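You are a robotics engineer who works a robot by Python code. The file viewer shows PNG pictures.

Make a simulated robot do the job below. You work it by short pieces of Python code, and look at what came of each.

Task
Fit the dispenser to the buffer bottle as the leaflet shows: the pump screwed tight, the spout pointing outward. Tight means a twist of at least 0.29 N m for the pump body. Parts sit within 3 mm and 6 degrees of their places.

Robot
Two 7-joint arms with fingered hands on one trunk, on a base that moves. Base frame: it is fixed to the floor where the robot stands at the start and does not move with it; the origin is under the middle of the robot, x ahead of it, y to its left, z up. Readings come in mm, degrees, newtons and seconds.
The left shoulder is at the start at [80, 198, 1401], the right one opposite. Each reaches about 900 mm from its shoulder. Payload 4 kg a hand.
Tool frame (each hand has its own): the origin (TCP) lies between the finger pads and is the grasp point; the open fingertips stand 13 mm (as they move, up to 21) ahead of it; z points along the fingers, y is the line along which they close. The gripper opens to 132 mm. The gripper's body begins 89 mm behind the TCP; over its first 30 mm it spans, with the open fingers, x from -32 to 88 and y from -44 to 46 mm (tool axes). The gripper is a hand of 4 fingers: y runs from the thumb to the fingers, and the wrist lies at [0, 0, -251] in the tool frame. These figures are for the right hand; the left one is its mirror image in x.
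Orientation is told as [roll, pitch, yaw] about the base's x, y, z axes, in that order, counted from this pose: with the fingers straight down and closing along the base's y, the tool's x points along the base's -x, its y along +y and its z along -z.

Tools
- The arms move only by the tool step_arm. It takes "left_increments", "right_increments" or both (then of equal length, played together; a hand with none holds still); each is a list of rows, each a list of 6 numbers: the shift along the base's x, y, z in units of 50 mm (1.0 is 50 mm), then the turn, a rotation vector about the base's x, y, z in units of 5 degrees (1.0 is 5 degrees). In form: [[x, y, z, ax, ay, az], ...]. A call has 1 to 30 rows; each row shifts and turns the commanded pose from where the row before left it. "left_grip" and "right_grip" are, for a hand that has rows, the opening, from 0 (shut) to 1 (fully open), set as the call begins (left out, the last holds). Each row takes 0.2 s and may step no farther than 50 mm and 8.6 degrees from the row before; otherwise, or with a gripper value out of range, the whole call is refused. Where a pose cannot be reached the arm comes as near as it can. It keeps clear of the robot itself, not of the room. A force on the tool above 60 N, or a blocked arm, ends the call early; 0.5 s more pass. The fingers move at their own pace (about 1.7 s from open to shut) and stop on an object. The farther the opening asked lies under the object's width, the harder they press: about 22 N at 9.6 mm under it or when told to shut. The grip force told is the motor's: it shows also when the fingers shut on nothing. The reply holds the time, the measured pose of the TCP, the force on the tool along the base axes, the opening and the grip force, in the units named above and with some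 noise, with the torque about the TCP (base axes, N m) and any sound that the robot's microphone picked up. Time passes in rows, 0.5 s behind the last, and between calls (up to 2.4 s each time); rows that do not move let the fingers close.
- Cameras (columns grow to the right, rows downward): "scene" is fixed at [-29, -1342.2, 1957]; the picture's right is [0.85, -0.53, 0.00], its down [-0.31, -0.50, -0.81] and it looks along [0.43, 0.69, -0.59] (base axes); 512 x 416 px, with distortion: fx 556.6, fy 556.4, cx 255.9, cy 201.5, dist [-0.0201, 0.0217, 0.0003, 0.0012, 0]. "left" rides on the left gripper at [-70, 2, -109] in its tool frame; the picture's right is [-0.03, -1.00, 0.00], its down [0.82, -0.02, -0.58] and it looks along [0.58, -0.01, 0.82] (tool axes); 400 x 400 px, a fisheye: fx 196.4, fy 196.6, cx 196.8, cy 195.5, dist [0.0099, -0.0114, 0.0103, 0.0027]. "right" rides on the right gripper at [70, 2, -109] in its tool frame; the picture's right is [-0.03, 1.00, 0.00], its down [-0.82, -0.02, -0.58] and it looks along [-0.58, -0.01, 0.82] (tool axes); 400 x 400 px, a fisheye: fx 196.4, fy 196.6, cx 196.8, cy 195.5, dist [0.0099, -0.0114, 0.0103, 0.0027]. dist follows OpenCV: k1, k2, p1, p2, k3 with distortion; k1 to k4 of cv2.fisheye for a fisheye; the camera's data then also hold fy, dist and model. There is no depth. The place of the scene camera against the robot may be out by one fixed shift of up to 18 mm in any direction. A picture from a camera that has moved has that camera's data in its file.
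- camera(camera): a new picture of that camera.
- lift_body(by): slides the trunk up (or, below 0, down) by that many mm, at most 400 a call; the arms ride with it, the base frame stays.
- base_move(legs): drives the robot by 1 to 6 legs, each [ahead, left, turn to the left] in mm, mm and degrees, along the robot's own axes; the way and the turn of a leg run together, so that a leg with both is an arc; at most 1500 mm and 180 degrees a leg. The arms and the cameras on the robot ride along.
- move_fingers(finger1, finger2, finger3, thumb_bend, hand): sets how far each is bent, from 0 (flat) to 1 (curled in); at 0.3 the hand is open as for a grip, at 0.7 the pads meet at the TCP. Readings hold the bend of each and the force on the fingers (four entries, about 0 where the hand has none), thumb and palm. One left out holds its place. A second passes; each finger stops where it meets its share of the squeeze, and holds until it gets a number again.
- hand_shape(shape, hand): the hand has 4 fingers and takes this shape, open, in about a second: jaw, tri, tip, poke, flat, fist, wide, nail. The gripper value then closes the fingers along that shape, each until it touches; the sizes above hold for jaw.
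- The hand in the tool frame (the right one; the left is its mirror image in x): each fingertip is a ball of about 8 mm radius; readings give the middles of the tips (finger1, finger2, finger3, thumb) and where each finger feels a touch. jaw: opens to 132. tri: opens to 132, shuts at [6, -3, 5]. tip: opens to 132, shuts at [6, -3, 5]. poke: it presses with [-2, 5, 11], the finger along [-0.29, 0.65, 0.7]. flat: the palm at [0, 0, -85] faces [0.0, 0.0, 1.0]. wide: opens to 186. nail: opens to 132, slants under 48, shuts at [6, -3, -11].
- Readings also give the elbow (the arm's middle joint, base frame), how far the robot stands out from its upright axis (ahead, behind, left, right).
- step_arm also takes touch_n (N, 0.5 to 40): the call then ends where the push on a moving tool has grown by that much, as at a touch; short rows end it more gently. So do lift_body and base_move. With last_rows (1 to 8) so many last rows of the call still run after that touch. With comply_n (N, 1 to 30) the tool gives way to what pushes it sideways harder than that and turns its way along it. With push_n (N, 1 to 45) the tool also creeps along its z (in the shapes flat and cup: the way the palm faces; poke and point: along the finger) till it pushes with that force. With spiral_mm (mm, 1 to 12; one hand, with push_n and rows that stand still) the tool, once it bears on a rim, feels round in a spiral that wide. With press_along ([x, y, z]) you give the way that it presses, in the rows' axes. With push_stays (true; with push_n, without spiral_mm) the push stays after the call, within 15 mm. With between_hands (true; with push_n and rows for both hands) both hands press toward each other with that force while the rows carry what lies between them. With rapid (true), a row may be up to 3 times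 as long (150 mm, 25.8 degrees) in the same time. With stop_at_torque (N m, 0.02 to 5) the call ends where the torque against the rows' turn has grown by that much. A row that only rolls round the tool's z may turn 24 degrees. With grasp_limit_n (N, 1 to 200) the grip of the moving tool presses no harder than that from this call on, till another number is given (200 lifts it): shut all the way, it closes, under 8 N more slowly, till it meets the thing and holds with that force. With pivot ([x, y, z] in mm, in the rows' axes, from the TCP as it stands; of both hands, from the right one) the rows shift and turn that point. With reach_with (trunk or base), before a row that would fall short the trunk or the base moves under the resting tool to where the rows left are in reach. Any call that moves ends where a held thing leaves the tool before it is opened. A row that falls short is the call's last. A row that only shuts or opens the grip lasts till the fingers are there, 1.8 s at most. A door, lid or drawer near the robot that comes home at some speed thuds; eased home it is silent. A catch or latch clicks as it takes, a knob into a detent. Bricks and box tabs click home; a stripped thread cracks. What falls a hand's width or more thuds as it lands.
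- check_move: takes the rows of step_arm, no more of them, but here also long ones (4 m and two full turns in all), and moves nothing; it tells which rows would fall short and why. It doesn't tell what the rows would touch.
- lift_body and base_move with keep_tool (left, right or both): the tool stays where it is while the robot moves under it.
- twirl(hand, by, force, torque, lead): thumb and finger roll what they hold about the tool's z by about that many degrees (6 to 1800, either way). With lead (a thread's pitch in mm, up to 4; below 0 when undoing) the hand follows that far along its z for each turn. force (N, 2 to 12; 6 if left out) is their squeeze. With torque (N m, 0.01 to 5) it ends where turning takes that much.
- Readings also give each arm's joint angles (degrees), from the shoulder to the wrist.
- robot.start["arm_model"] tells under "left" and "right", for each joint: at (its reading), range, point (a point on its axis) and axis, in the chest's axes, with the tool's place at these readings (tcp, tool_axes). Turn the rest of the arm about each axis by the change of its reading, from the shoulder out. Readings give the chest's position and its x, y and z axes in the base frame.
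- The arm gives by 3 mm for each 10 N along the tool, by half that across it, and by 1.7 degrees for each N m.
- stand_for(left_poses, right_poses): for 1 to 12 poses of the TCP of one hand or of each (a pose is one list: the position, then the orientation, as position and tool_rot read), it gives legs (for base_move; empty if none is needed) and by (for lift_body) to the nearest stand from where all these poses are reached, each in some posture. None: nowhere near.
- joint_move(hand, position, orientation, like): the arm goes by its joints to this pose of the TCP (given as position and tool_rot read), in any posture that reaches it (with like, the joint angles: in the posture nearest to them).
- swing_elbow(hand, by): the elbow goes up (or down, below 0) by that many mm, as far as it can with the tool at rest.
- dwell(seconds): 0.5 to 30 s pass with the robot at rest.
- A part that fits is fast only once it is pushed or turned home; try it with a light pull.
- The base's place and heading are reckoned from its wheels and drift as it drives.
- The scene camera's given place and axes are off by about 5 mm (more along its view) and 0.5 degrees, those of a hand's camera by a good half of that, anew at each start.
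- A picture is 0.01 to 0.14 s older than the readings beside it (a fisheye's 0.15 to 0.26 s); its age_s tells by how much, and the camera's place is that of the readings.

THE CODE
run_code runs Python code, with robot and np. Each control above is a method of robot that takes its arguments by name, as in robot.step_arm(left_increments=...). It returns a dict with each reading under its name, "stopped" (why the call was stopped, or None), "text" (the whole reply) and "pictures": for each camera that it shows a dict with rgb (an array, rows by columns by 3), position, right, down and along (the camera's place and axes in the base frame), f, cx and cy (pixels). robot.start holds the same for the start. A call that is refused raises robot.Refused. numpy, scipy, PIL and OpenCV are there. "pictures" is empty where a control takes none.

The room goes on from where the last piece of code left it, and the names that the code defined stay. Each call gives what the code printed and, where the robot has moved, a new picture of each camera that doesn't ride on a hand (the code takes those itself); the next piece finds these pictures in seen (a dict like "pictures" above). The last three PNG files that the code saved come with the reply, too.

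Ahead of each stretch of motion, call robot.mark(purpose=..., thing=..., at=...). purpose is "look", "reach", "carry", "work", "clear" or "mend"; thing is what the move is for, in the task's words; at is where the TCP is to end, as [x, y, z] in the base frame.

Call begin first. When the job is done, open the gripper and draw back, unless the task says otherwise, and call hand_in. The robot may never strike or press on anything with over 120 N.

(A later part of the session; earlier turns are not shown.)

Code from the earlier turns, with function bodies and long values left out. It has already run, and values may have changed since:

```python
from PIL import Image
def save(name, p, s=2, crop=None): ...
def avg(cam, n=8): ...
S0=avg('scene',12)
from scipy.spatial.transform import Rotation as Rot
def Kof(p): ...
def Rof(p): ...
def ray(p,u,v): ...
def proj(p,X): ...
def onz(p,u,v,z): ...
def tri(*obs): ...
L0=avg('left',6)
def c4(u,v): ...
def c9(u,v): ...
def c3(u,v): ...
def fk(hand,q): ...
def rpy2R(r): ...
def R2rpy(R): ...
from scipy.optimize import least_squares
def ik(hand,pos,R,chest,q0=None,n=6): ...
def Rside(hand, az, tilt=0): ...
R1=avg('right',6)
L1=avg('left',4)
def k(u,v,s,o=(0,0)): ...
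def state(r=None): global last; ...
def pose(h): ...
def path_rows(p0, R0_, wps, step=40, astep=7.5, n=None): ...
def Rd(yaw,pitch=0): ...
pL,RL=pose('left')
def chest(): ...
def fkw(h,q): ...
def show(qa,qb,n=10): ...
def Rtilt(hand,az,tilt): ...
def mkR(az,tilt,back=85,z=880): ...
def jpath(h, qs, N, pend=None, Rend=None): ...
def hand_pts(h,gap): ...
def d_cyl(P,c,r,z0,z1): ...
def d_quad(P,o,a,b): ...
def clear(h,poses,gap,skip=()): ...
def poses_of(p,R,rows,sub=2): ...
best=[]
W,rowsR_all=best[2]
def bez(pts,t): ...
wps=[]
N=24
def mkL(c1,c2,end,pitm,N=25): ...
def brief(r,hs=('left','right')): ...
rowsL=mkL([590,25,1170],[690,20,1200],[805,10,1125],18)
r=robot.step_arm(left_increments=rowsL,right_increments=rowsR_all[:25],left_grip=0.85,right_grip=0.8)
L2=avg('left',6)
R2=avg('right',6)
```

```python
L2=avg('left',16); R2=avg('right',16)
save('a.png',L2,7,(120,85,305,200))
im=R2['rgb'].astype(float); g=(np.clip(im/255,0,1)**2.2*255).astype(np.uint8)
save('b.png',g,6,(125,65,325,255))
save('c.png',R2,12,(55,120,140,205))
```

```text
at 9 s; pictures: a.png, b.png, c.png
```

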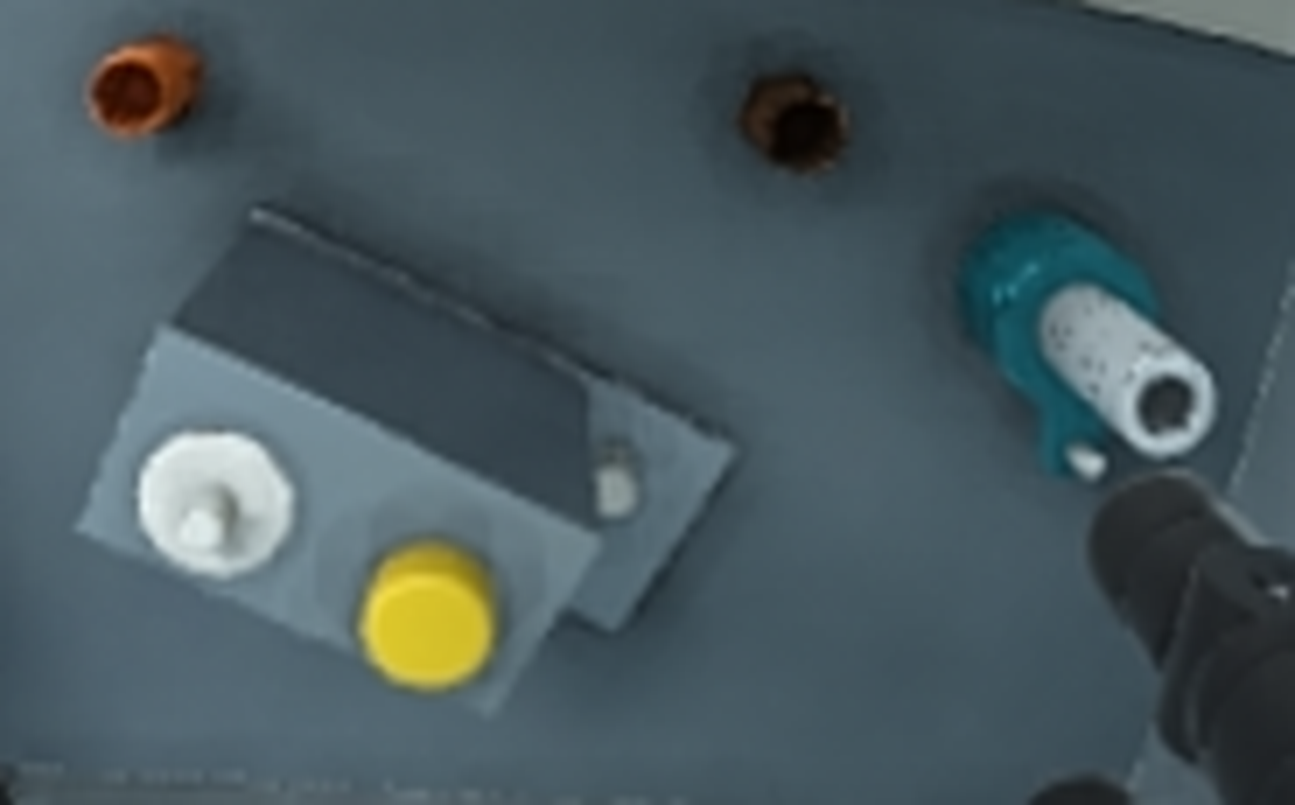

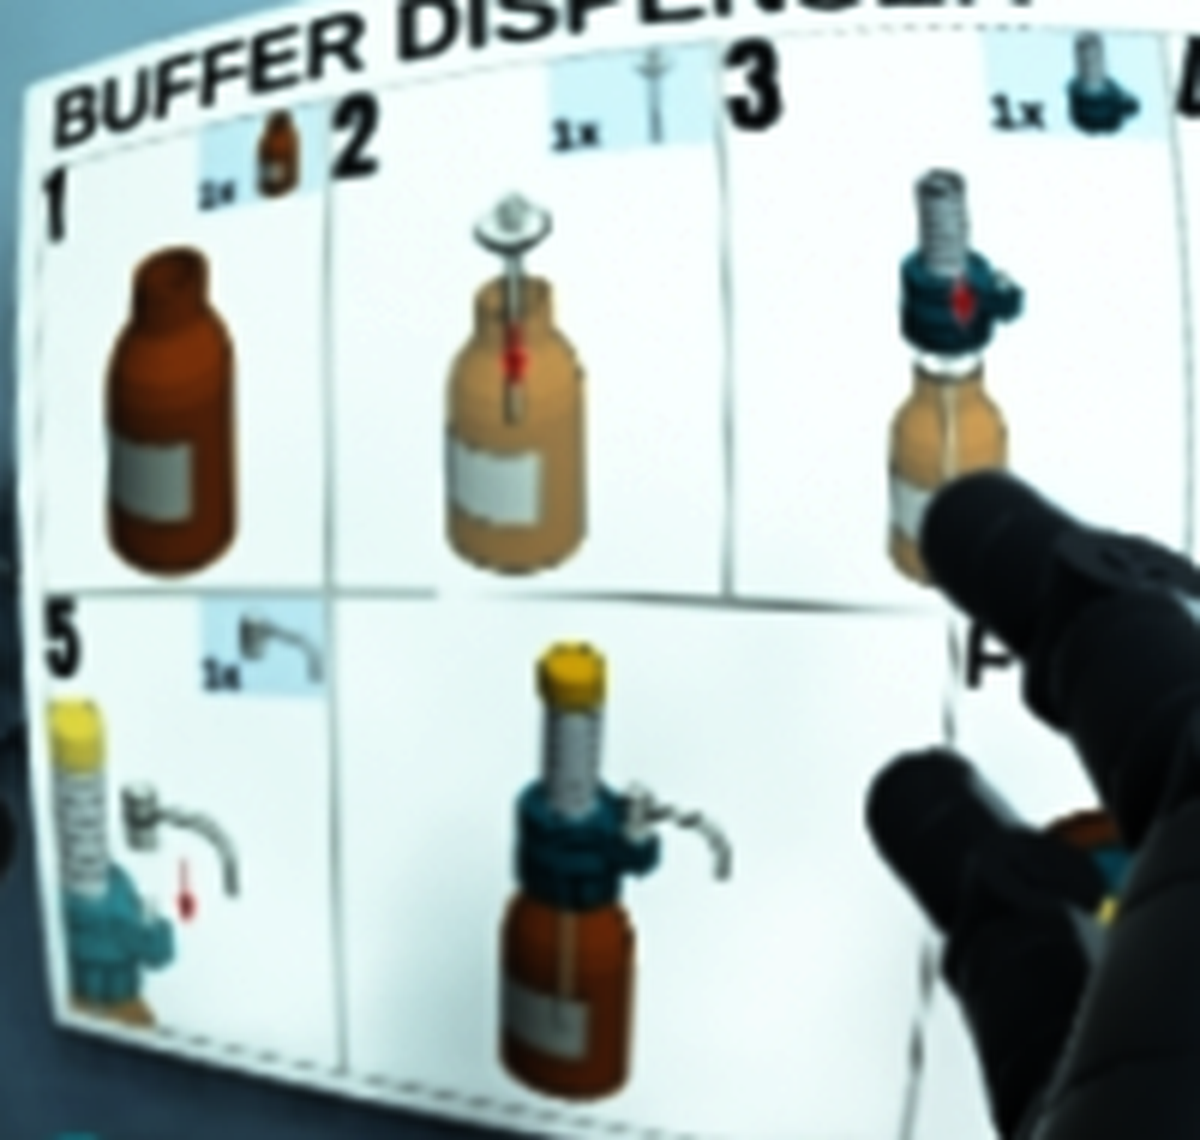

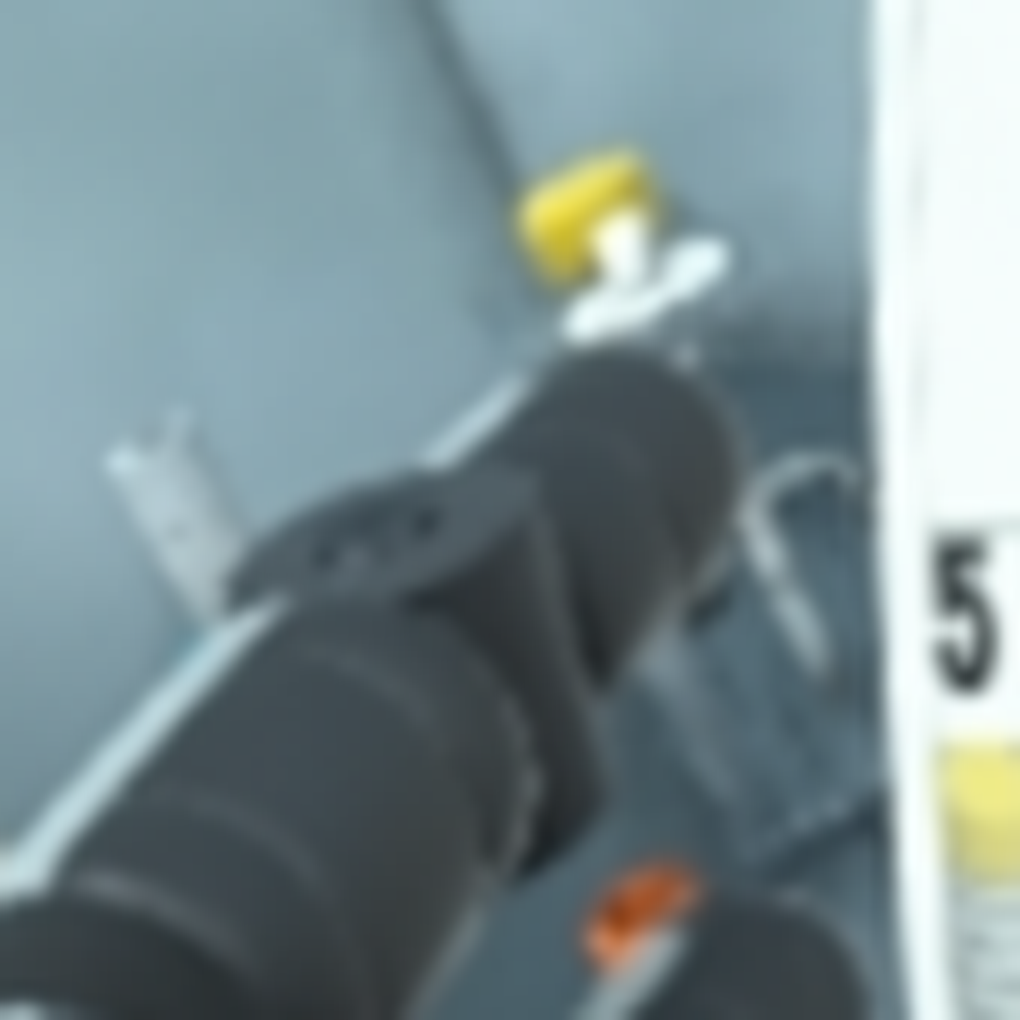

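```python
def a7(u,v): return k(u,v,7,(120,85))
def c12(u,v): return k(u,v,12,(55,120))
pts={'nipple':[(L2,*a7(203,530)),(R2,*c12(613,226)),(S0,*c9(608,316))],
 'flange':[(L2,*a7(215,503)),(R2,*c12(645,285)),(S0,*c9(610,352))],
 'knob':[(L2,*a7(428,625)),(R2,*c12(578,182)),(S0,*c9(590,233))],
 'pumptop':[(L2,*a7(1166,403)),(R2,*c12(148,436)),(S0,*c9(198,132))],
 'pin':[(L2,*a7(1093,466)),(S0,*c9(277,208))],
 'teal':[(L2,*k(159,188,3)),(R2,*k(409,779,3)),(S0,*c9(511,1105)),(R1,*k(475,520,3))],
 'orange':[(L2,*a7(128,92)),(S0,*c9(461,685)),(R1,*k(764,646,3))],
 'decapTR':[(L2,*k(88,158,3)),(R2,*k(95,387,3)),(S0,*c4(600,316)),(R1,*k(805,873,3))],
 'bufFL':[(L2,*k(263,237,3)),(R2,*k(404,707,3)),(S0,*c4(695,627)),(R1,*k(593,564,3))],
 'bufTL':[(L2,*k(107,610,3)),(R2,*k(388,238,3)),(S0,*c4(852,283))],
 'decapBR':[(L2,*k(355,228,3)),(S0,*c4(648,574)),(R1,*k(694,567,3))],
 'rackTFL':[(L2,*a7(162,325)),(S0,*c9(525,408))],
 'rackTFR':[(L2,*a7(76,528)),(S0,*c9(682,402)),(R1,*k(772,820,3))],
 'rackTBL':[(L2,*a7(603,538)),(S0,*c9(490,240))],
 'rackFL':[(L2,*a7(252,208)),(S0,*c9(505,664))],
 'mouth':[(R1,*k(520,440,3)),(S0,*c9(197,885))],
 'decapFR':[(R1,*k(724,296,3)),(S0,*c4(440,655))],
}
for n,o in pts.items(): print(n,tri(*o), tri(*[x for x in o if x[0] is not S0]) if len(o)>2 else '')
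# bundle: scene shift+rot, hand camera mount errors
def adj(p,d,inhand):
    q=dict(p); R=Rof(p)
    q['position']=np.array(p['position'])+R.T@d[:3]
    Rn=Rot.from_rotvec(d[3:],degrees=True).as_matrix()@R
    q['right'],q['down'],q['along']=Rn; return q
def which(p):
    return 's' if p['model']!='fisheye' else ('l' if any(p is x for x in LL) else 'r')
LL=[L0,L1,L2]
def bundle(pts):
    names=list(pts); X0=np.array([tri(*pts[n])[0] for n in names])
    def f(x):
        D={'s':x[:6],'l':x[6:12],'r':x[12:18]}; res=[x[:3]/10,x[3:6]/.5,x[6:9]/2,x[9:12]/.25,x[12:15]/2,x[15:18]/.25]
        for i,n in enumerate(names):
            for p,u,v in pts[n]:
                w=which(p); res.append((proj(adj(p,D[w],0),x[18+3*i:21+3*i])-[u,v])/(0.4 if w=='s' else 0.6))
        return np.concatenate(res)
    s=least_squares(f,np.r_[np.zeros(18),X0.ravel()],loss='soft_l1')
    print('cost',s.cost,s.x[:18].reshape(3,6))
    return {n:s.x[18+3*i:21+3*i].round(1) for i,n in enumerate(names)},{'s':s.x[:6],'l':s.x[6:12],'r':s.x[12:18]}
X,D=bundle(pts)
for n in X: print(n,X[n])
print('spout head',[onz(L2,*a7(615,492),z) for z in (830,850,870,890)])
print('rack far corners',onz(L2,*a7(738,452),808),onz(L2,*a7(612,630),808),onz(L2,*a7(490,714),X['rackTFL'][2]))
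```

```text
nipple (array([867.6, -65.1, 953.1]), [1.6, 3.0, 4.1]) (array([866.5, -66. , 950.8]), [0.6, 0.6])
flange (array([868.2, -65.8, 937.5]), [1.9, 2.7, 4.2]) (array([867. , -66.6, 935.3]), [0.1, 0.1])
knob (array([893.4, -14.2, 953.4]), [3.0, 2.3, 4.7]) (array([892.1, -14.9, 951. ]), [0.7, 0.7])
pumptop (array([833.7, 171.6, 922.5]), [3.3, 3.7, 5.1]) (array([833.9, 170.4, 919.6]), [2.1, 2.1])
pin (array([869. , 171.1, 881.4]), [0.8, 0.8]) 
teal (array([ 667.8, -305.4,  839.6]), [1.3, 0.3, 5.4, 6.3]) (array([ 666.6, -306.1,  837. ]), [2.1, 2.6, 4.0])
orange (array([ 776.9, -105.8,  841.9]), [1.8, 6.5, 7.7]) (array([ 777.2, -106.8,  833.1]), [3.2, 3.2])
decapTR (array([ 687.7, -154. , 1067.4]), [2.1, 2.9, 3.3, 3.8]) (array([ 686.6, -155.2, 1066.3]), [2.9, 2.8, 2.2])
bufFL (array([ 722.4, -234. ,  807.2]), [1.9, 1.0, 5.0, 5.6]) (array([ 721.2, -234.1,  805.3]), [3.3, 1.2, 3.7])
bufTL (array([ 873.1, -214.8, 1069.3]), [3.6, 1.6, 2.3]) (array([ 871.8, -214.6, 1068.8]), [2.5, 2.5])
decapBR (array([ 726.9, -159. ,  807. ]), [1.4, 4.8, 5.9]) (array([ 726.5, -160.2,  799.9]), [2.5, 2.5])
rackTFL (array([823.8, -76. , 937.5]), [2.1, 2.1]) 
rackTFR (array([ 875. , -101.5,  931. ]), [2.6, 6.1, 6.9]) (array([ 874.1, -102.3,  926.9]), [4.0, 4.0])
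rackTBL (array([875. ,  25.6, 939.5]), [1.7, 1.7]) 
rackFL (array([818.7, -76.1, 823.5]), [0.6, 0.6]) 
mouth (array([ 574.5, -260.1,  945.1]), [5.0, 5.0]) 
decapFR (array([ 534. , -156. ,  811.5]), [5.5, 5.5]) 
cost 13.363248544491329 [[-4.37 -5.18  2.25  0.41 -0.03 -0.4 ]
 [ 1.5  -1.01 -4.45 -0.03 -0.22  0.02]
 [-0.01  1.38  2.65  0.31  0.06 -0.22]]
nipple [866.5 -65.2 947.2]
flange [866.9 -65.7 931.4]
knob [893.  -12.7 946.4]
pumptop [834.2 177.3 914.6]
pin [874.2 184.7 861.4]
teal [ 666.  -305.9  837.7]
orange [ 775.7 -106.3  838.6]
decapTR [ 685.2 -157.  1065.7]
bufFL [ 720.5 -234.7  804.9]
bufTL [ 871.  -217.1 1065.1]
decapBR [ 725.3 -159.6  803.8]
rackTFL [822.1 -75.9 928.8]
rackTFR [ 874.  -102.9  928.2]
rackTBL [876.9  29.7 927. ]
rackFL [816.6 -75.3 813.6]
mouth [ 574.6 -259.6  940.4]
decapFR [ 535.8 -151.4  799.8]
spout head [array([907.9 ,  36.42, 830.  ]), array([899.4 ,  34.93, 850.  ]), array([890.89,  33.44, 870.  ]), array([882.39,  31.95, 890.  ])]
rack far corners [901.11  78.24 808.  ] [970.19  39.83 808.  ] [929.76  -0.36 928.8 ]
at 9 s; pictures: none, as the robot has not moved
```

```python
robot.mark(purpose='reach',thing='intake tube',at=[867,-66,945])
r=robot.hand_shape(shape='tri',hand='left')
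brief(r); print(r['left_fingertips'], r['left_bend'])
L3=avg('left',4); save('l.png',L3,2)
```

```text
t 9.6 stopped: None chest [203.0, -80.4, 1421.4]
left [802.9, 8.8, 1124.9] [-0.2, -0.1, -179.9] F [0.0, 0.5, 0.1] T [0.0, 0.02, 0.01] gap 131.5 grip 0.1 q [-12.4, 26.2, 52.8, 37.5, 110.4, 158.7, 32.6] ff [0.0, 0.0, 0.0, 0.0, 0.0, 0.0]
right [681.7, -446.8, 994.7] [-71.2, 78.3, 137.4] F [0.0, -0.1, 0.1] T [-0.01, -0.04, -0.02] gap 104.8 grip 0.0 q [59.0, -22.8, 66.4, 22.3, 120.4, -104.0, 19.7] ff [0.0, 0.1, 0.1, 0.0, 0.0, 0.0]
[[-18.1, 73.8, 4.4], [18.1, 73.8, 5.6], [18.8, -74.1, 4.7], [-18.3, -73.6, 4.8]] [0.3, 0.3, 0.3, 0.3]
at 10 s; pictures: scene, l.png
```

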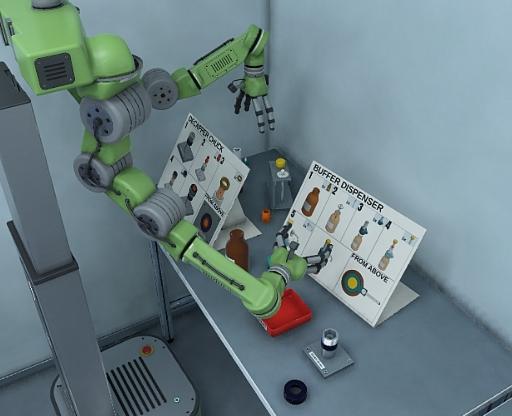

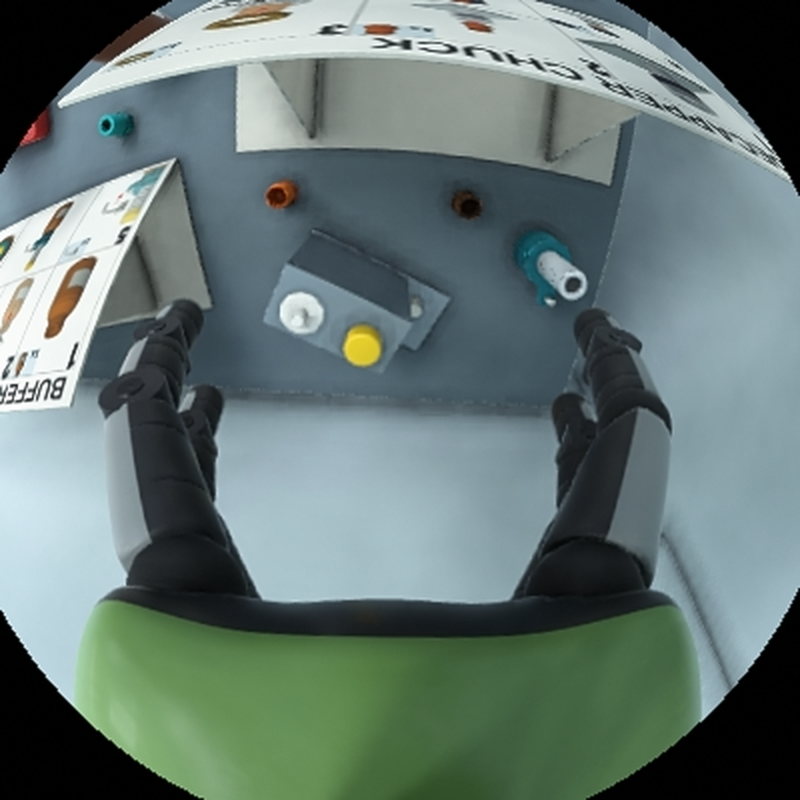

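```python
cmdp={'left':(np.array([805,10,1125.]),Rd(180)),'right':(W[24][0],W[24][1])}
pL,RL=pose('left'); pR,RR=pose('right')
rowsR=path_rows(pR,RR,[w[:3] for w in W[25:]])
print(np.linalg.norm(np.array(rowsR)[:,:3],axis=1)*50,np.linalg.norm(np.array(rowsR)[:,3:],axis=1)*5)
rowsR=path_rows(pR,RR,[w[:2]+(1,) for w in W[25:29]]+[(W[29][0],W[29][1],2)])
rowsL=path_rows(pL,RL,[([865,-66,1010],Rd(180),6)])
print(clear('left',poses_of(pL,RL,rowsL),100),clear('right',poses_of(pR,RR,rowsR),105))
c=robot.check_move(left_increments=rowsL,right_increments=rowsR); print(c['text'])
if 'every row is in reach' in c['text']:
    r=robot.step_arm(left_increments=rowsL,right_increments=rowsR,left_grip=0.3)
    brief(r); print(r['left_fingertips'], r['left_bend'])
    L4=avg('left',8); R4=avg('right',8)
    save('l.png',L4,3); save('r.png',R4,3)
```

```text
[41.68 41.77 41.92 41.59 40.84] [8.01 7.98 7.98 7.98 7.98]
{'table': (192, 12), 'bottle': (277, 12), 'decap': (94, 12), 'buffer': (79, 12), 'chuck': (579, 12), 'tray': (385, 12), 'teal': (283, 12), 'orange': (164, 12)} {'table': (68, 12), 'bottle': (31, 6), 'decap': (165, 8), 'buffer': (105, 0), 'chuck': (121, 0), 'tray': (39, 12), 'teal': (78, 11), 'orange': (294, 12)}
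every row is in reach
left fingertips at the last pose, as now bent (base frame): [[848.0, -140.0, 1006.0], [884.0, -140.0, 1006.0], [884.0, 8.0, 1006.0], [848.0, 8.0, 1006.0]]
right fingertips at the last pose, as now bent (base frame): [[596.0, -350.0, 917.0], [593.0, -357.0, 882.0], [482.0, -305.0, 882.0], [486.0, -298.0, 917.0]]
t 11.9 stopped: None chest [203.3, -80.8, 1414.0]
left [868.2, -66.9, 1011.1] [-0.2, -0.1, -179.9] F [0.1, -0.5, 0.0] T [0.01, -0.01, 0.01] gap 39.3 grip 0.0 q [-17.8, 58.3, 5.3, 29.8, 142.0, 114.6, 69.5] ff [0.0, 0.1, 0.1, 0.1, 0.0, 0.0]
right [538.5, -331.3, 901.5] [-0.6, 78.1, -115.8] F [0.7, 0.2, -0.1] T [0.02, -0.05, 0.01] gap 104.8 grip 0.0 q [62.0, -19.6, 60.9, 15.1, 116.6, -146.0, 14.8] ff [0.1, 0.0, 0.0, 0.1, 0.0, 0.1]
>> left joints allow a turn about the tool's z of: [240.0, -100.0]
>> right joints allow a turn about the tool's z of: [160.0, -210.0]
[[-18.4, 26.3, 5.2], [18.0, 27.7, 5.1], [18.0, -26.7, 4.9], [-17.7, -27.5, 6.0]] [0.59, 0.59, 0.59, 0.58]
at 12 s; pictures: scene, l.png, r.png
```

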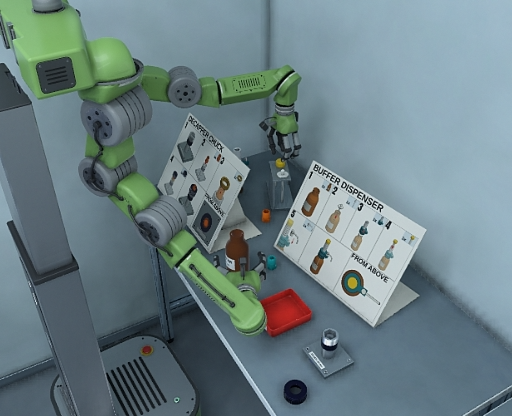

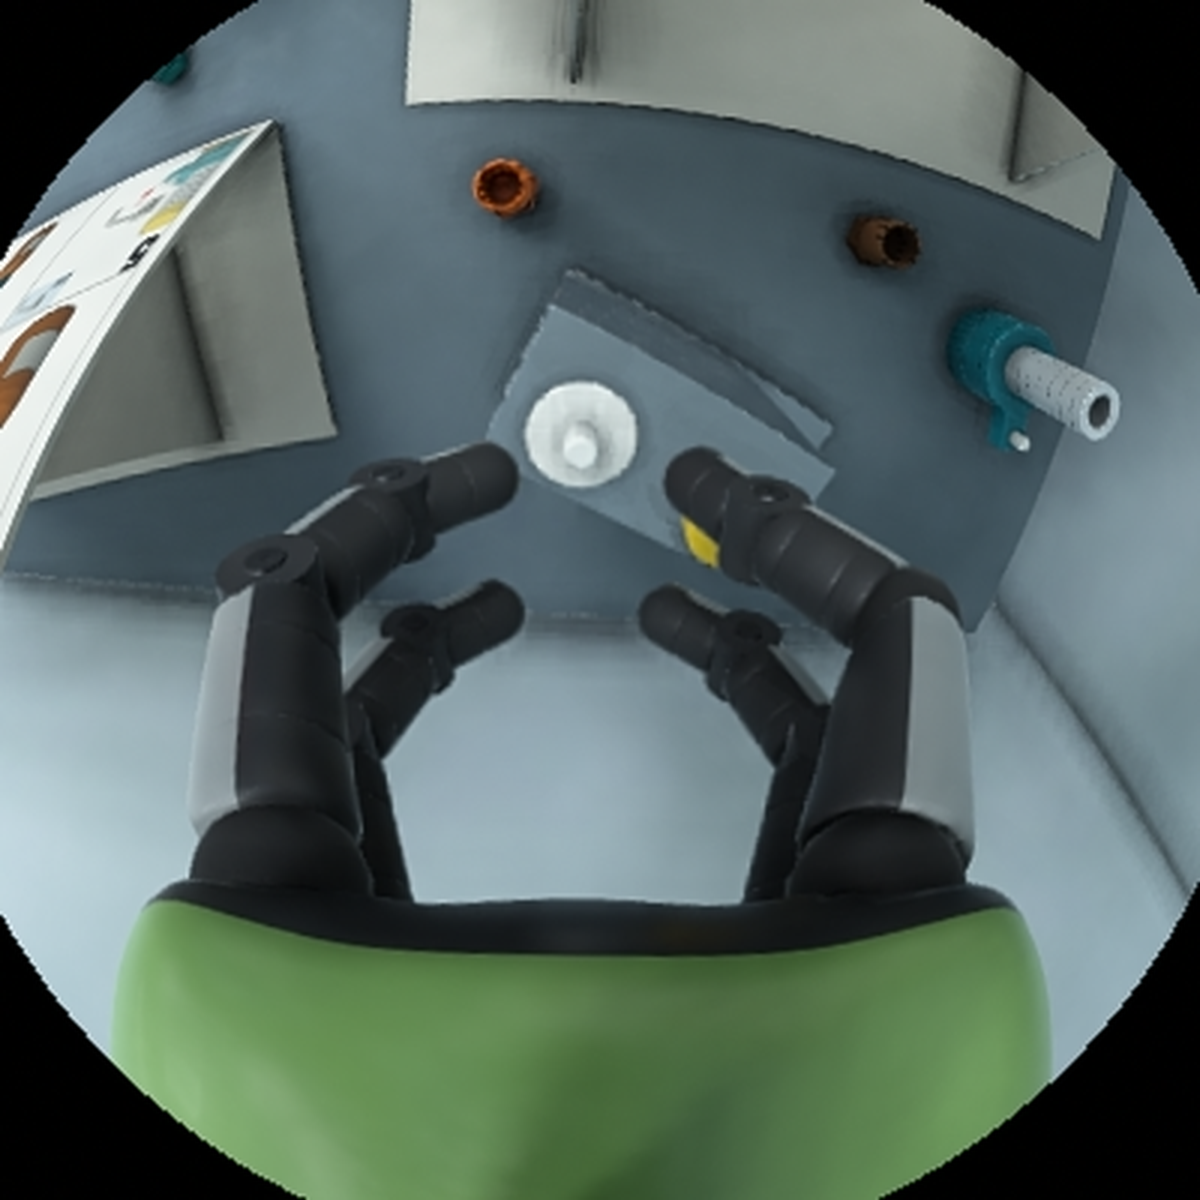

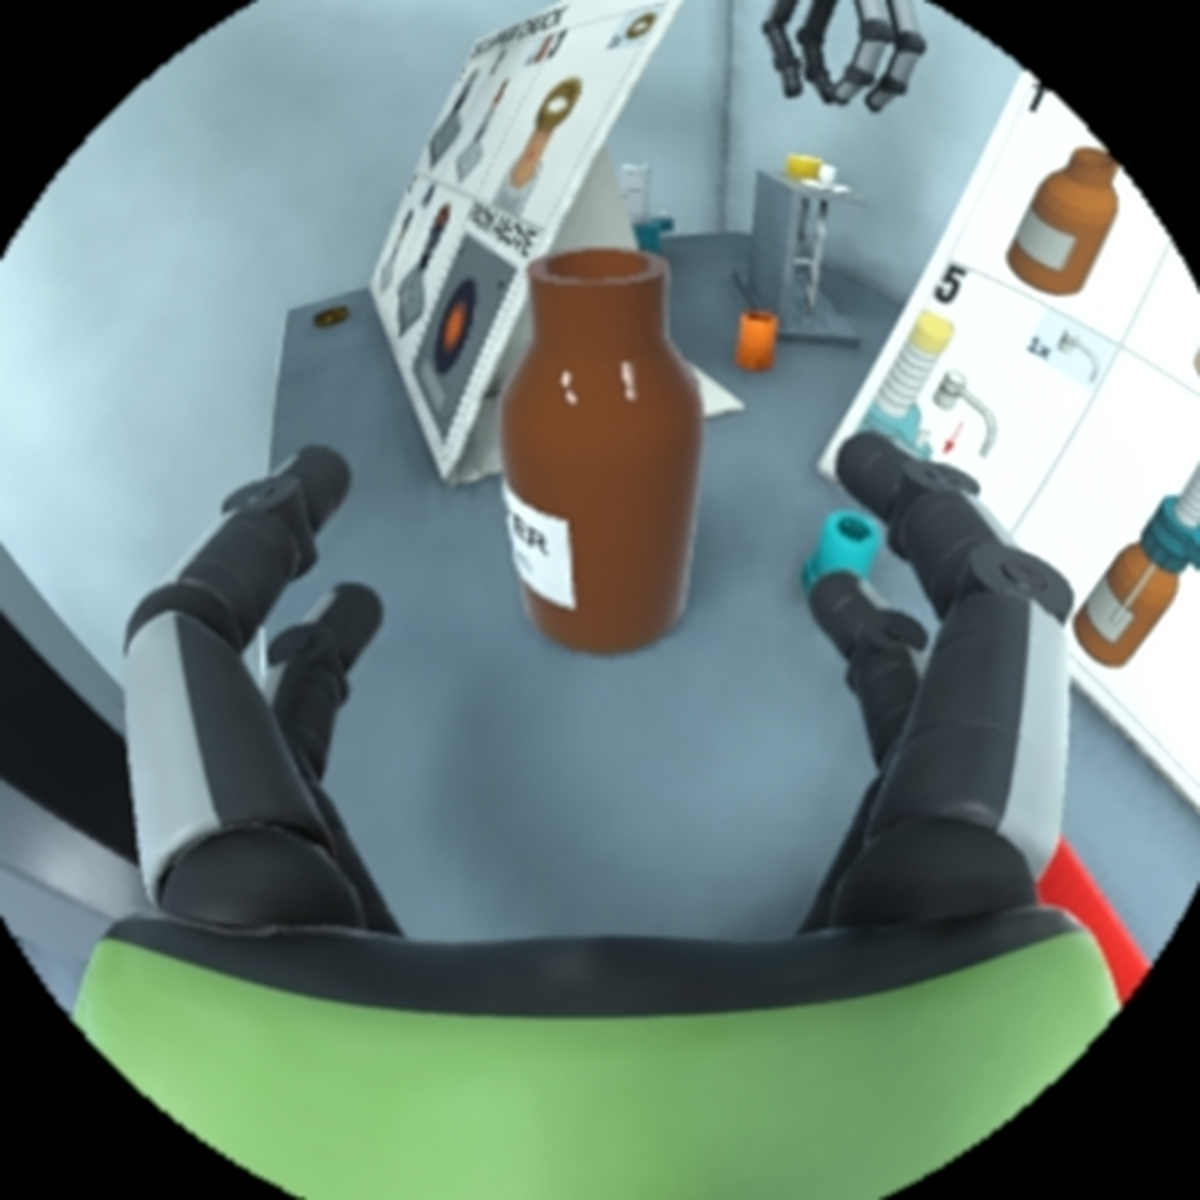

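```python
from PIL import ImageDraw
def sphere_outline(p,C,r,n=40):
    C=np.array(C,float); o=np.array(p['position']); d=C-o; L=np.linalg.norm(d); d/=L
    a=np.cross(d,[0.3,0.5,0.8]); a/=np.linalg.norm(a); b=np.cross(d,a)
    t=np.linspace(0,2*np.pi,n); rr=r*np.sqrt(1-(r/L)**2); c=C-d*r*r/L
    return c+rr*(np.outer(np.cos(t),a)+np.outer(np.sin(t),b))
def circ(C,r,n=48):
    t=np.linspace(0,2*np.pi,n); return np.array(C,float)+r*np.stack([np.cos(t),np.sin(t),0*t],1)
def overlay(name,p,curves,s=6,crop=None,gamma=1.0):
    a=p['rgb']
    if gamma!=1: a=((a/255.)**gamma*255).astype(np.uint8)
    im=Image.fromarray(a)
    if crop is None: crop=(0,0,im.width,im.height)
    im=im.crop(crop); im=im.resize((im.width*s,im.height*s),Image.BICUBIC); d=ImageDraw.Draw(im)
    for c in curves:
        uv=(np.atleast_2d(proj(p,c))+.5-crop[:2])*s
        if len(uv)==1: x,y=uv[0]; d.line([x-6,y,x+6,y],fill=(255,0,0)); d.line([x,y-6,x,y+6],fill=(255,0,0))
        else: d.line([tuple(x) for x in uv],fill=(255,0,0),width=1)
    im.save(name)
def meanstate(n=8):
    rs=[robot.camera(camera='scene') for i in range(n)]
    return rs
rr=robot.camera(camera='left'); print(rr.keys()); print(rr['pictures']['left']['position'],L4['position'])
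pL,RL=pose('left'); pR,RR=pose('right')
print((L4['position']-pL)@RL, Rof(L4)@RL)
print((R4['position']-pR)@RR, Rof(R4)@RR)
def tips(h,gap,pos=None,R=None):
    if pos is None: pos,R=pose(h)
    g=gap/2+8
    return [pos+R@np.array([x,y,5]) for x in (-18,18) for y in (-g,g)]
overlay('a.png',L4,[sphere_outline(L4,t,8) for t in tips('left',39.3)]+[circ([867,-66,934],19.2),circ([867,-66,949],5)],10,(140,115,260,225),0.7)
overlay('b.png',R4,[sphere_outline(R4,t,8) for t in tips('right',104.8)]+[circ([573,-260,942],19),circ([573,-260,804],32),circ([573,-260,900],32)],5,(80,70,320,230),0.7)
save('c.png',R4,14,(230,25,315,125))
```

```text
dict_keys(['stopped', 'text', 'taken', 'pictures'])
[ 799.7  -67.7 1121.8] [ 799.7  -67.7 1121.8]
[ -68.69    0.29 -110.58] [[-0.02 -1.    0.  ]
 [ 0.82 -0.02 -0.58]
 [ 0.58 -0.01  0.82]]
[  68.3     0.94 -108.5 ] [[-0.03  1.    0.  ]
 [-0.82 -0.02 -0.57]
 [-0.57 -0.02  0.82]]
at 12 s; pictures: a.png, b.png, c.png
```

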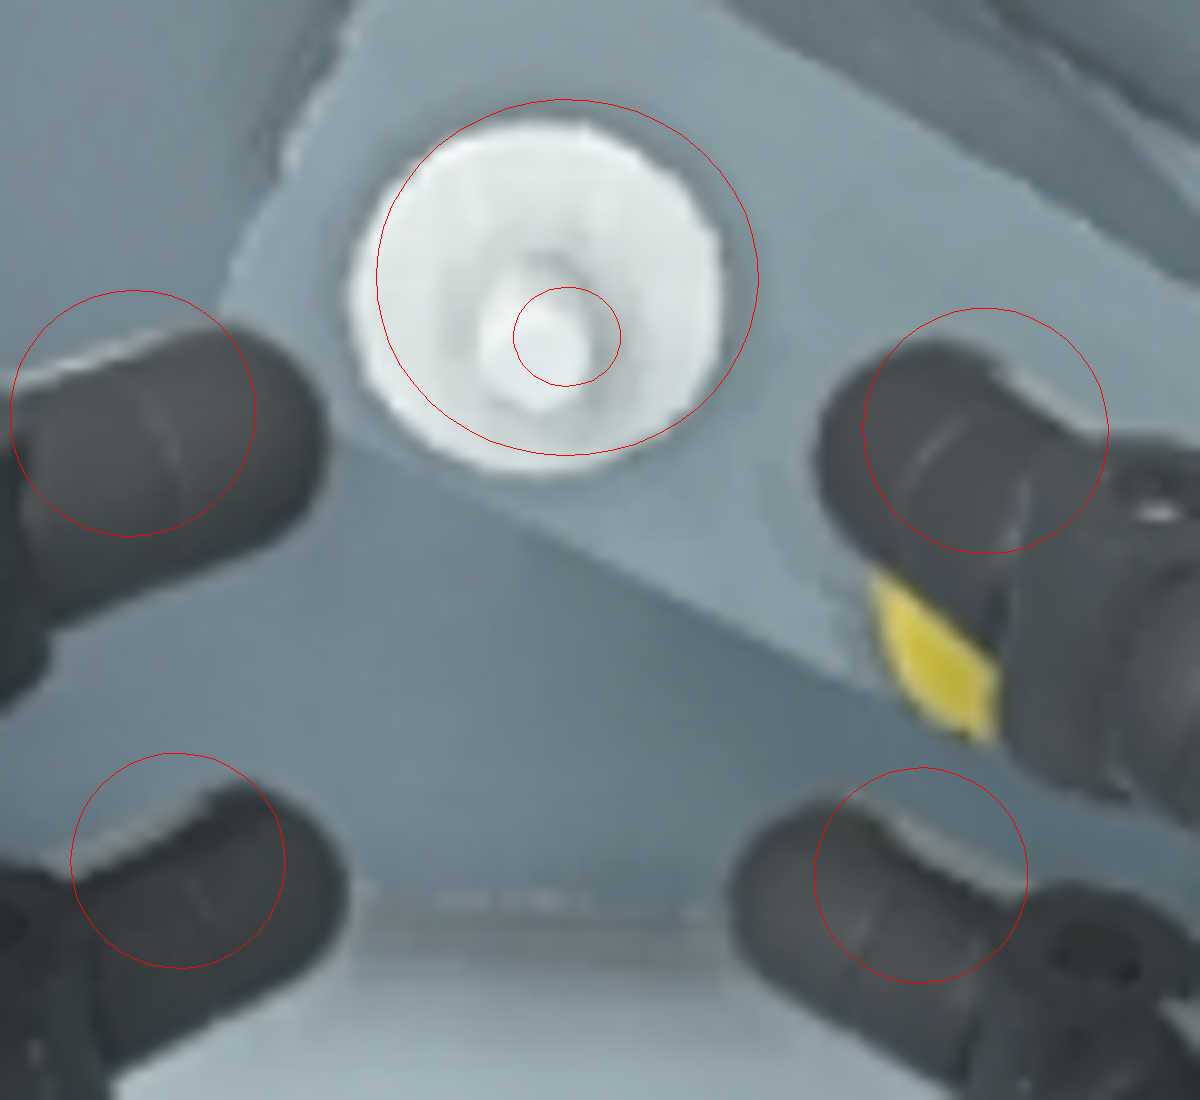

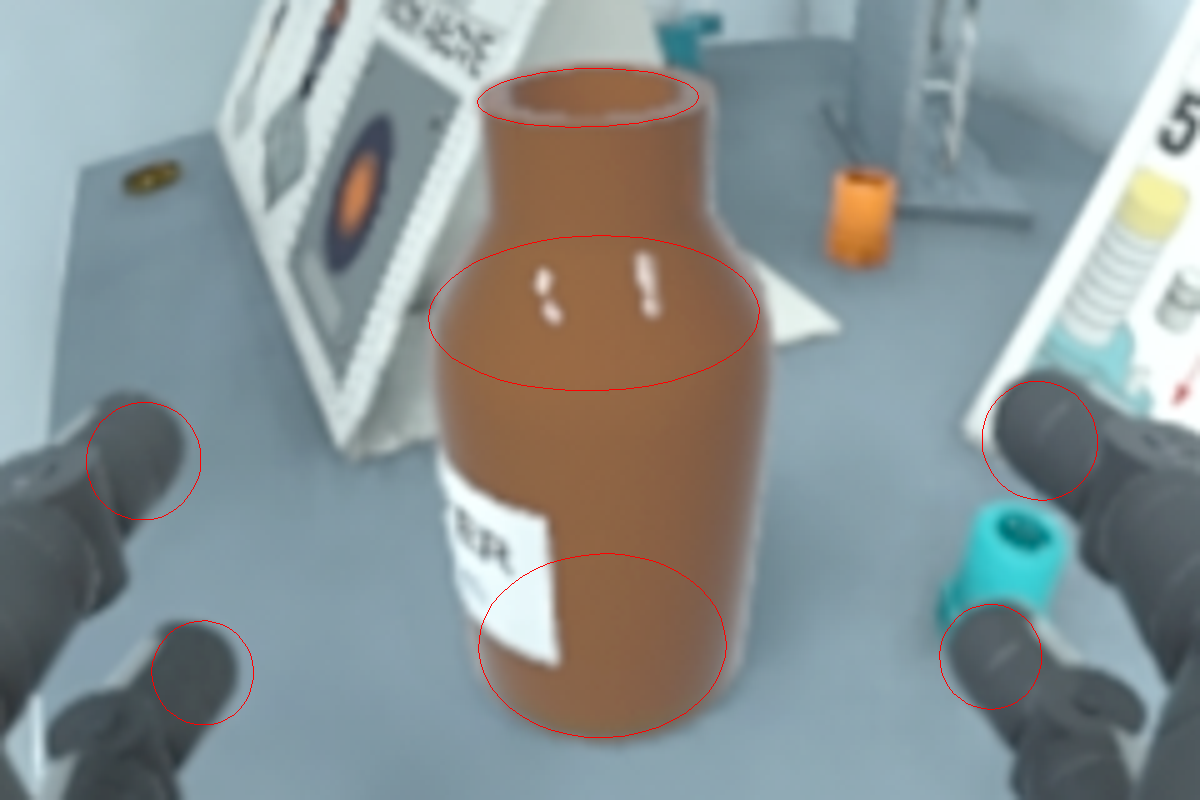

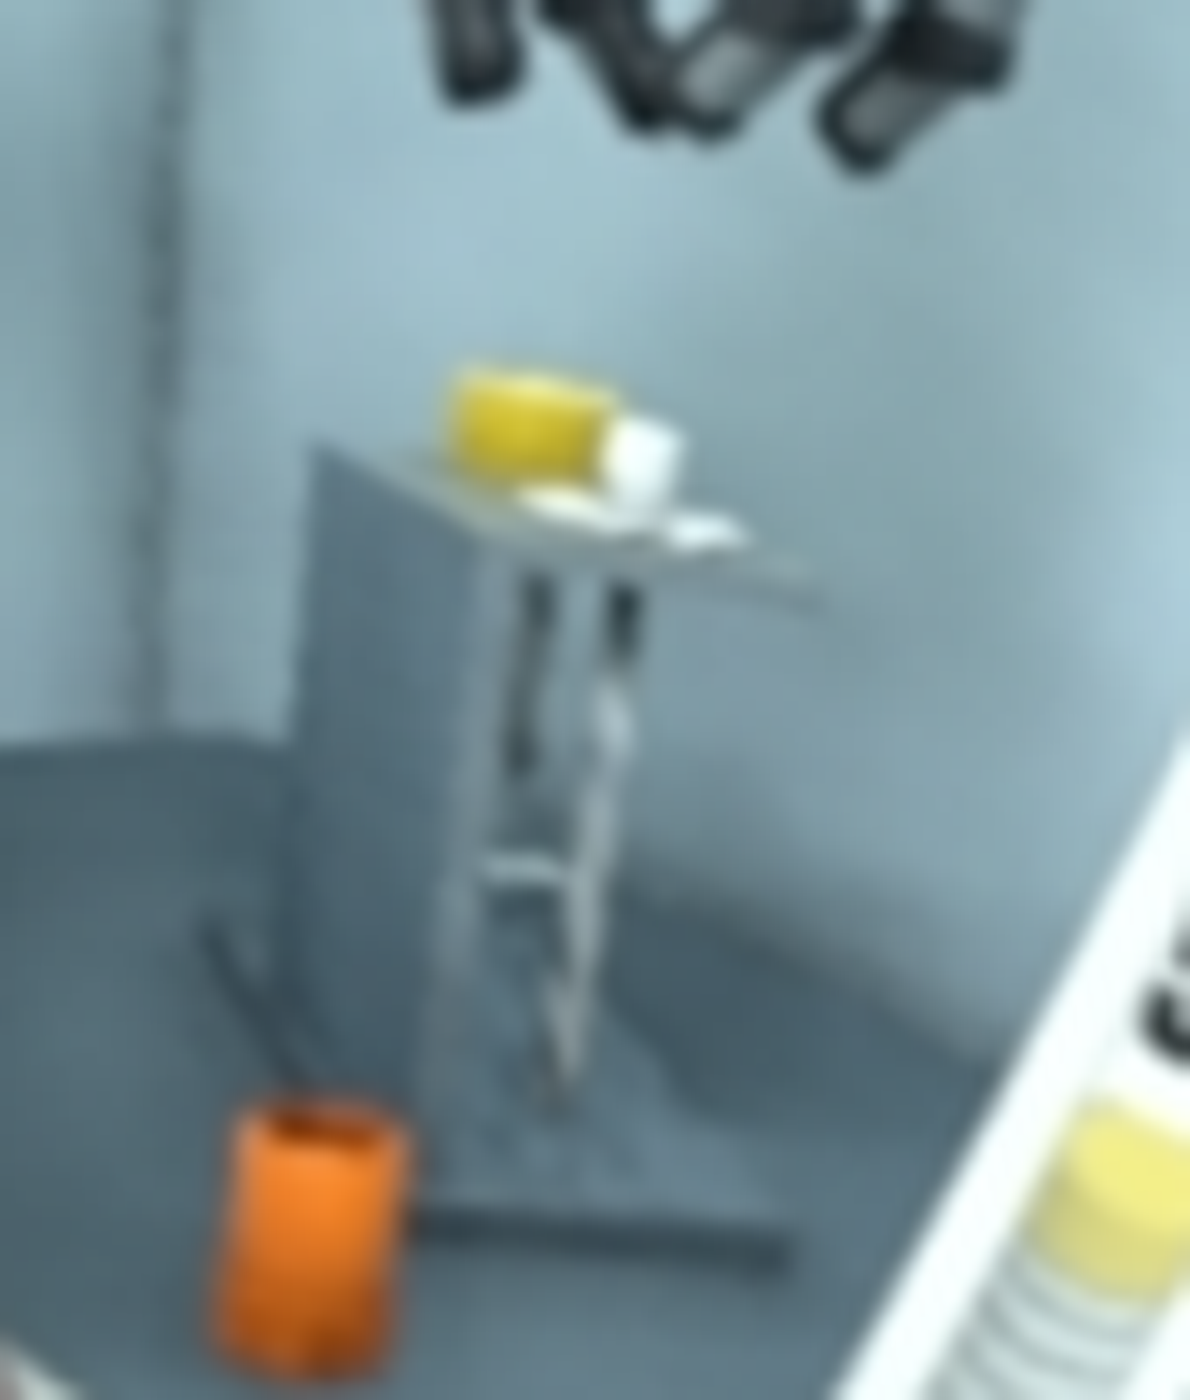

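```python
def a10(u,v): return k(u,v,10,(140,115))
def c14(u,v): return k(u,v,14,(230,25))
def b5(u,v): return k(u,v,5,(80,70))
LL+= [L3,L4]
pts['nipple']+=[(L4,*a10(536,358)),(R4,*c14(645,428))]
pts['flange']+=[(L4,*a10(536,299)),(R4,*c14(632,513))]
pts['knob']+=[(R4,*c14(538,382))]
pts['pumptop']+=[(L4,*k(1099,409,3)),(R4,*k(635,168,3))]
pts['pin']+=[(L4,*k(1023,444,3))]
pts['orange']+=[(L4,*k(502,183,3)),(R4,*c14(322,1122))]
pts['teal']+=[(R4,*b5(1023,528))]
pts['bufFL']+=[(L4,*k(275,120,3)),(R4,*b5(965,432))]
pts['decapBR']+=[(L4,*k(406,104,3)),(R4,*b5(842,327))]
pts['decapFR']+=[(R4,*b5(347,456))]
pts['rackTFL']+=[(L4,*k(552,304,3)),(R4,*c14(478,538))]
pts['rackTFR']+=[(R4,*c14(828,595))]
pts['rackTBL']+=[(L4,*k(836,469,3)),(R4,*c14(316,442))]
pts['mouth']+=[(R4,*b5(596,96))]
X,D=bundle(pts)
for n in X: print(n,X[n],[ (which(p),(proj(adj(p,D[which(p)],0),X[n])-[u,v]).round(1).tolist()) for p,u,v in pts[n]])
def A(p): return adj(p,D[which(p)],0)
overlay('a.png',A(L3),[sphere_outline(A(L3),t,8) for t in tips('left',131.5,np.array([802.9,8.8,1124.9]),rpy2R([-.2,-.1,-179.9]))],4,(50,130,350,230),0.7)
overlay('b.png',A(L4),[sphere_outline(A(L4),t,8) for t in tips('left',39.3)]+[circ(X['flange'],19.2),circ(X['nipple'],5)],10,(140,115,260,225),0.7)
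def ray_axis_z(p,uv,c):
    o,d=ray(p,*uv); t=((np.array(c[:2])-o[:2])@d[:2])/(d[:2]@d[:2]); return (o+t*d).round(1)
print('tube tip',ray_axis_z(A(R4),c14(562,1100),X['flange']),'plunger tip',ray_axis_z(A(R4),c14(515,778),X['knob']),'knob bottom',ray_axis_z(A(R4),c14(528,482),X['knob']))
```

```text
cost 22.32833131579601 [[-4.21 -6.63 -0.03  0.45 -0.03 -0.38]
 [ 3.7  -0.79 -4.81  0.03 -0.14  0.11]
 [-0.19  1.3   1.84  0.25 -0.05 -0.09]]
nipple [867.8 -64.6 946.6] [('l', [-0.3, 0.2]), ('r', [0.3, -0.3]), ('s', [0.2, 0.1]), ('l', [0.4, -0.3]), ('r', [0.0, -0.1])]
flange [867.7 -64.9 930.9] [('l', [-0.3, 0.1]), ('r', [0.0, -0.0]), ('s', [-0.1, 0.1]), ('l', [0.3, -0.1]), ('r', [0.3, -0.0])]
knob [893.8 -11.4 946.2] [('l', [-0.3, 0.6]), ('r', [-0.2, 0.2]), ('s', [-0.3, -0.0]), ('r', [-0.0, 0.3])]
pumptop [835.2 180.8 911.8] [('l', [0.4, -0.3]), ('r', [0.1, 0.3]), ('s', [0.2, 0.2]), ('l', [-0.0, 0.0]), ('r', [0.4, -0.8])]
pin [876.4 187.8 857.8] [('l', [-0.0, 0.1]), ('s', [0.3, 0.2]), ('l', [0.5, -0.1])]
teal [ 666.3 -305.7  837.6] [('l', [-0.1, 0.3]), ('r', [-0.4, 0.3]), ('s', [0.1, -0.2]), ('r', [0.1, 0.5]), ('r', [-0.0, 0.4])]
orange [ 775.7 -104.7  838.4] [('l', [0.0, -0.2]), ('s', [-0.2, 0.1]), ('r', [0.7, 0.5]), ('l', [-0.3, 0.3]), ('r', [-0.0, 0.3])]
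decapTR [ 685.2 -156.1 1065.6] [('l', [-0.1, -0.1]), ('r', [0.2, -0.3]), ('s', [0.1, -0.0]), ('r', [0.2, -0.4])]
bufFL [ 720.8 -234.6  804. ] [('l', [0.3, -0.1]), ('r', [0.2, -0.0]), ('s', [-0.0, -0.2]), ('r', [-0.9, -0.4]), ('l', [0.0, 0.1]), ('r', [-0.1, -0.2])]
bufTL [ 871.7 -216.2 1065.4] [('l', [-0.2, -0.1]), ('r', [0.1, 0.9]), ('s', [0.1, -0.7])]
decapBR [ 725.1 -159.3  803.1] [('l', [-0.3, -0.0]), ('s', [0.0, -0.1]), ('r', [-0.1, -0.5]), ('l', [0.1, 0.3]), ('r', [-0.2, -0.2])]
rackTFL [822.6 -75.3 927.4] [('l', [-0.3, 0.0]), ('s', [-0.1, 0.3]), ('l', [0.3, -0.0]), ('r', [0.3, -0.2])]
rackTFR [ 875.4 -101.9  926.6] [('l', [0.5, -0.2]), ('s', [0.1, 0.1]), ('r', [-0.9, 0.3]), ('r', [-0.2, -0.4])]
rackTBL [877.4  32.1 926.7] [('l', [0.4, -0.0]), ('s', [-0.2, -0.3]), ('l', [-0.7, 0.0]), ('r', [-0.2, 0.0])]
rackFL [817.3 -74.3 812.4] [('l', [0.1, -0.3]), ('s', [0.2, -0.1])]
mouth [ 574.8 -259.6  938.6] [('r', [0.1, 0.1]), ('s', [-0.0, 0.5]), ('r', [0.1, -0.2])]
decapFR [ 534.3 -151.6  801.1] [('r', [-0.2, 0.2]), ('s', [-0.7, -0.2]), ('r', [0.2, 0.1])]
tube tip [868.6 -65.9 818.8] plunger tip [896.6 -14.1 866.5] knob bottom [893.8 -11.4 927. ]
at 12 s; pictures: a.png, b.png
```

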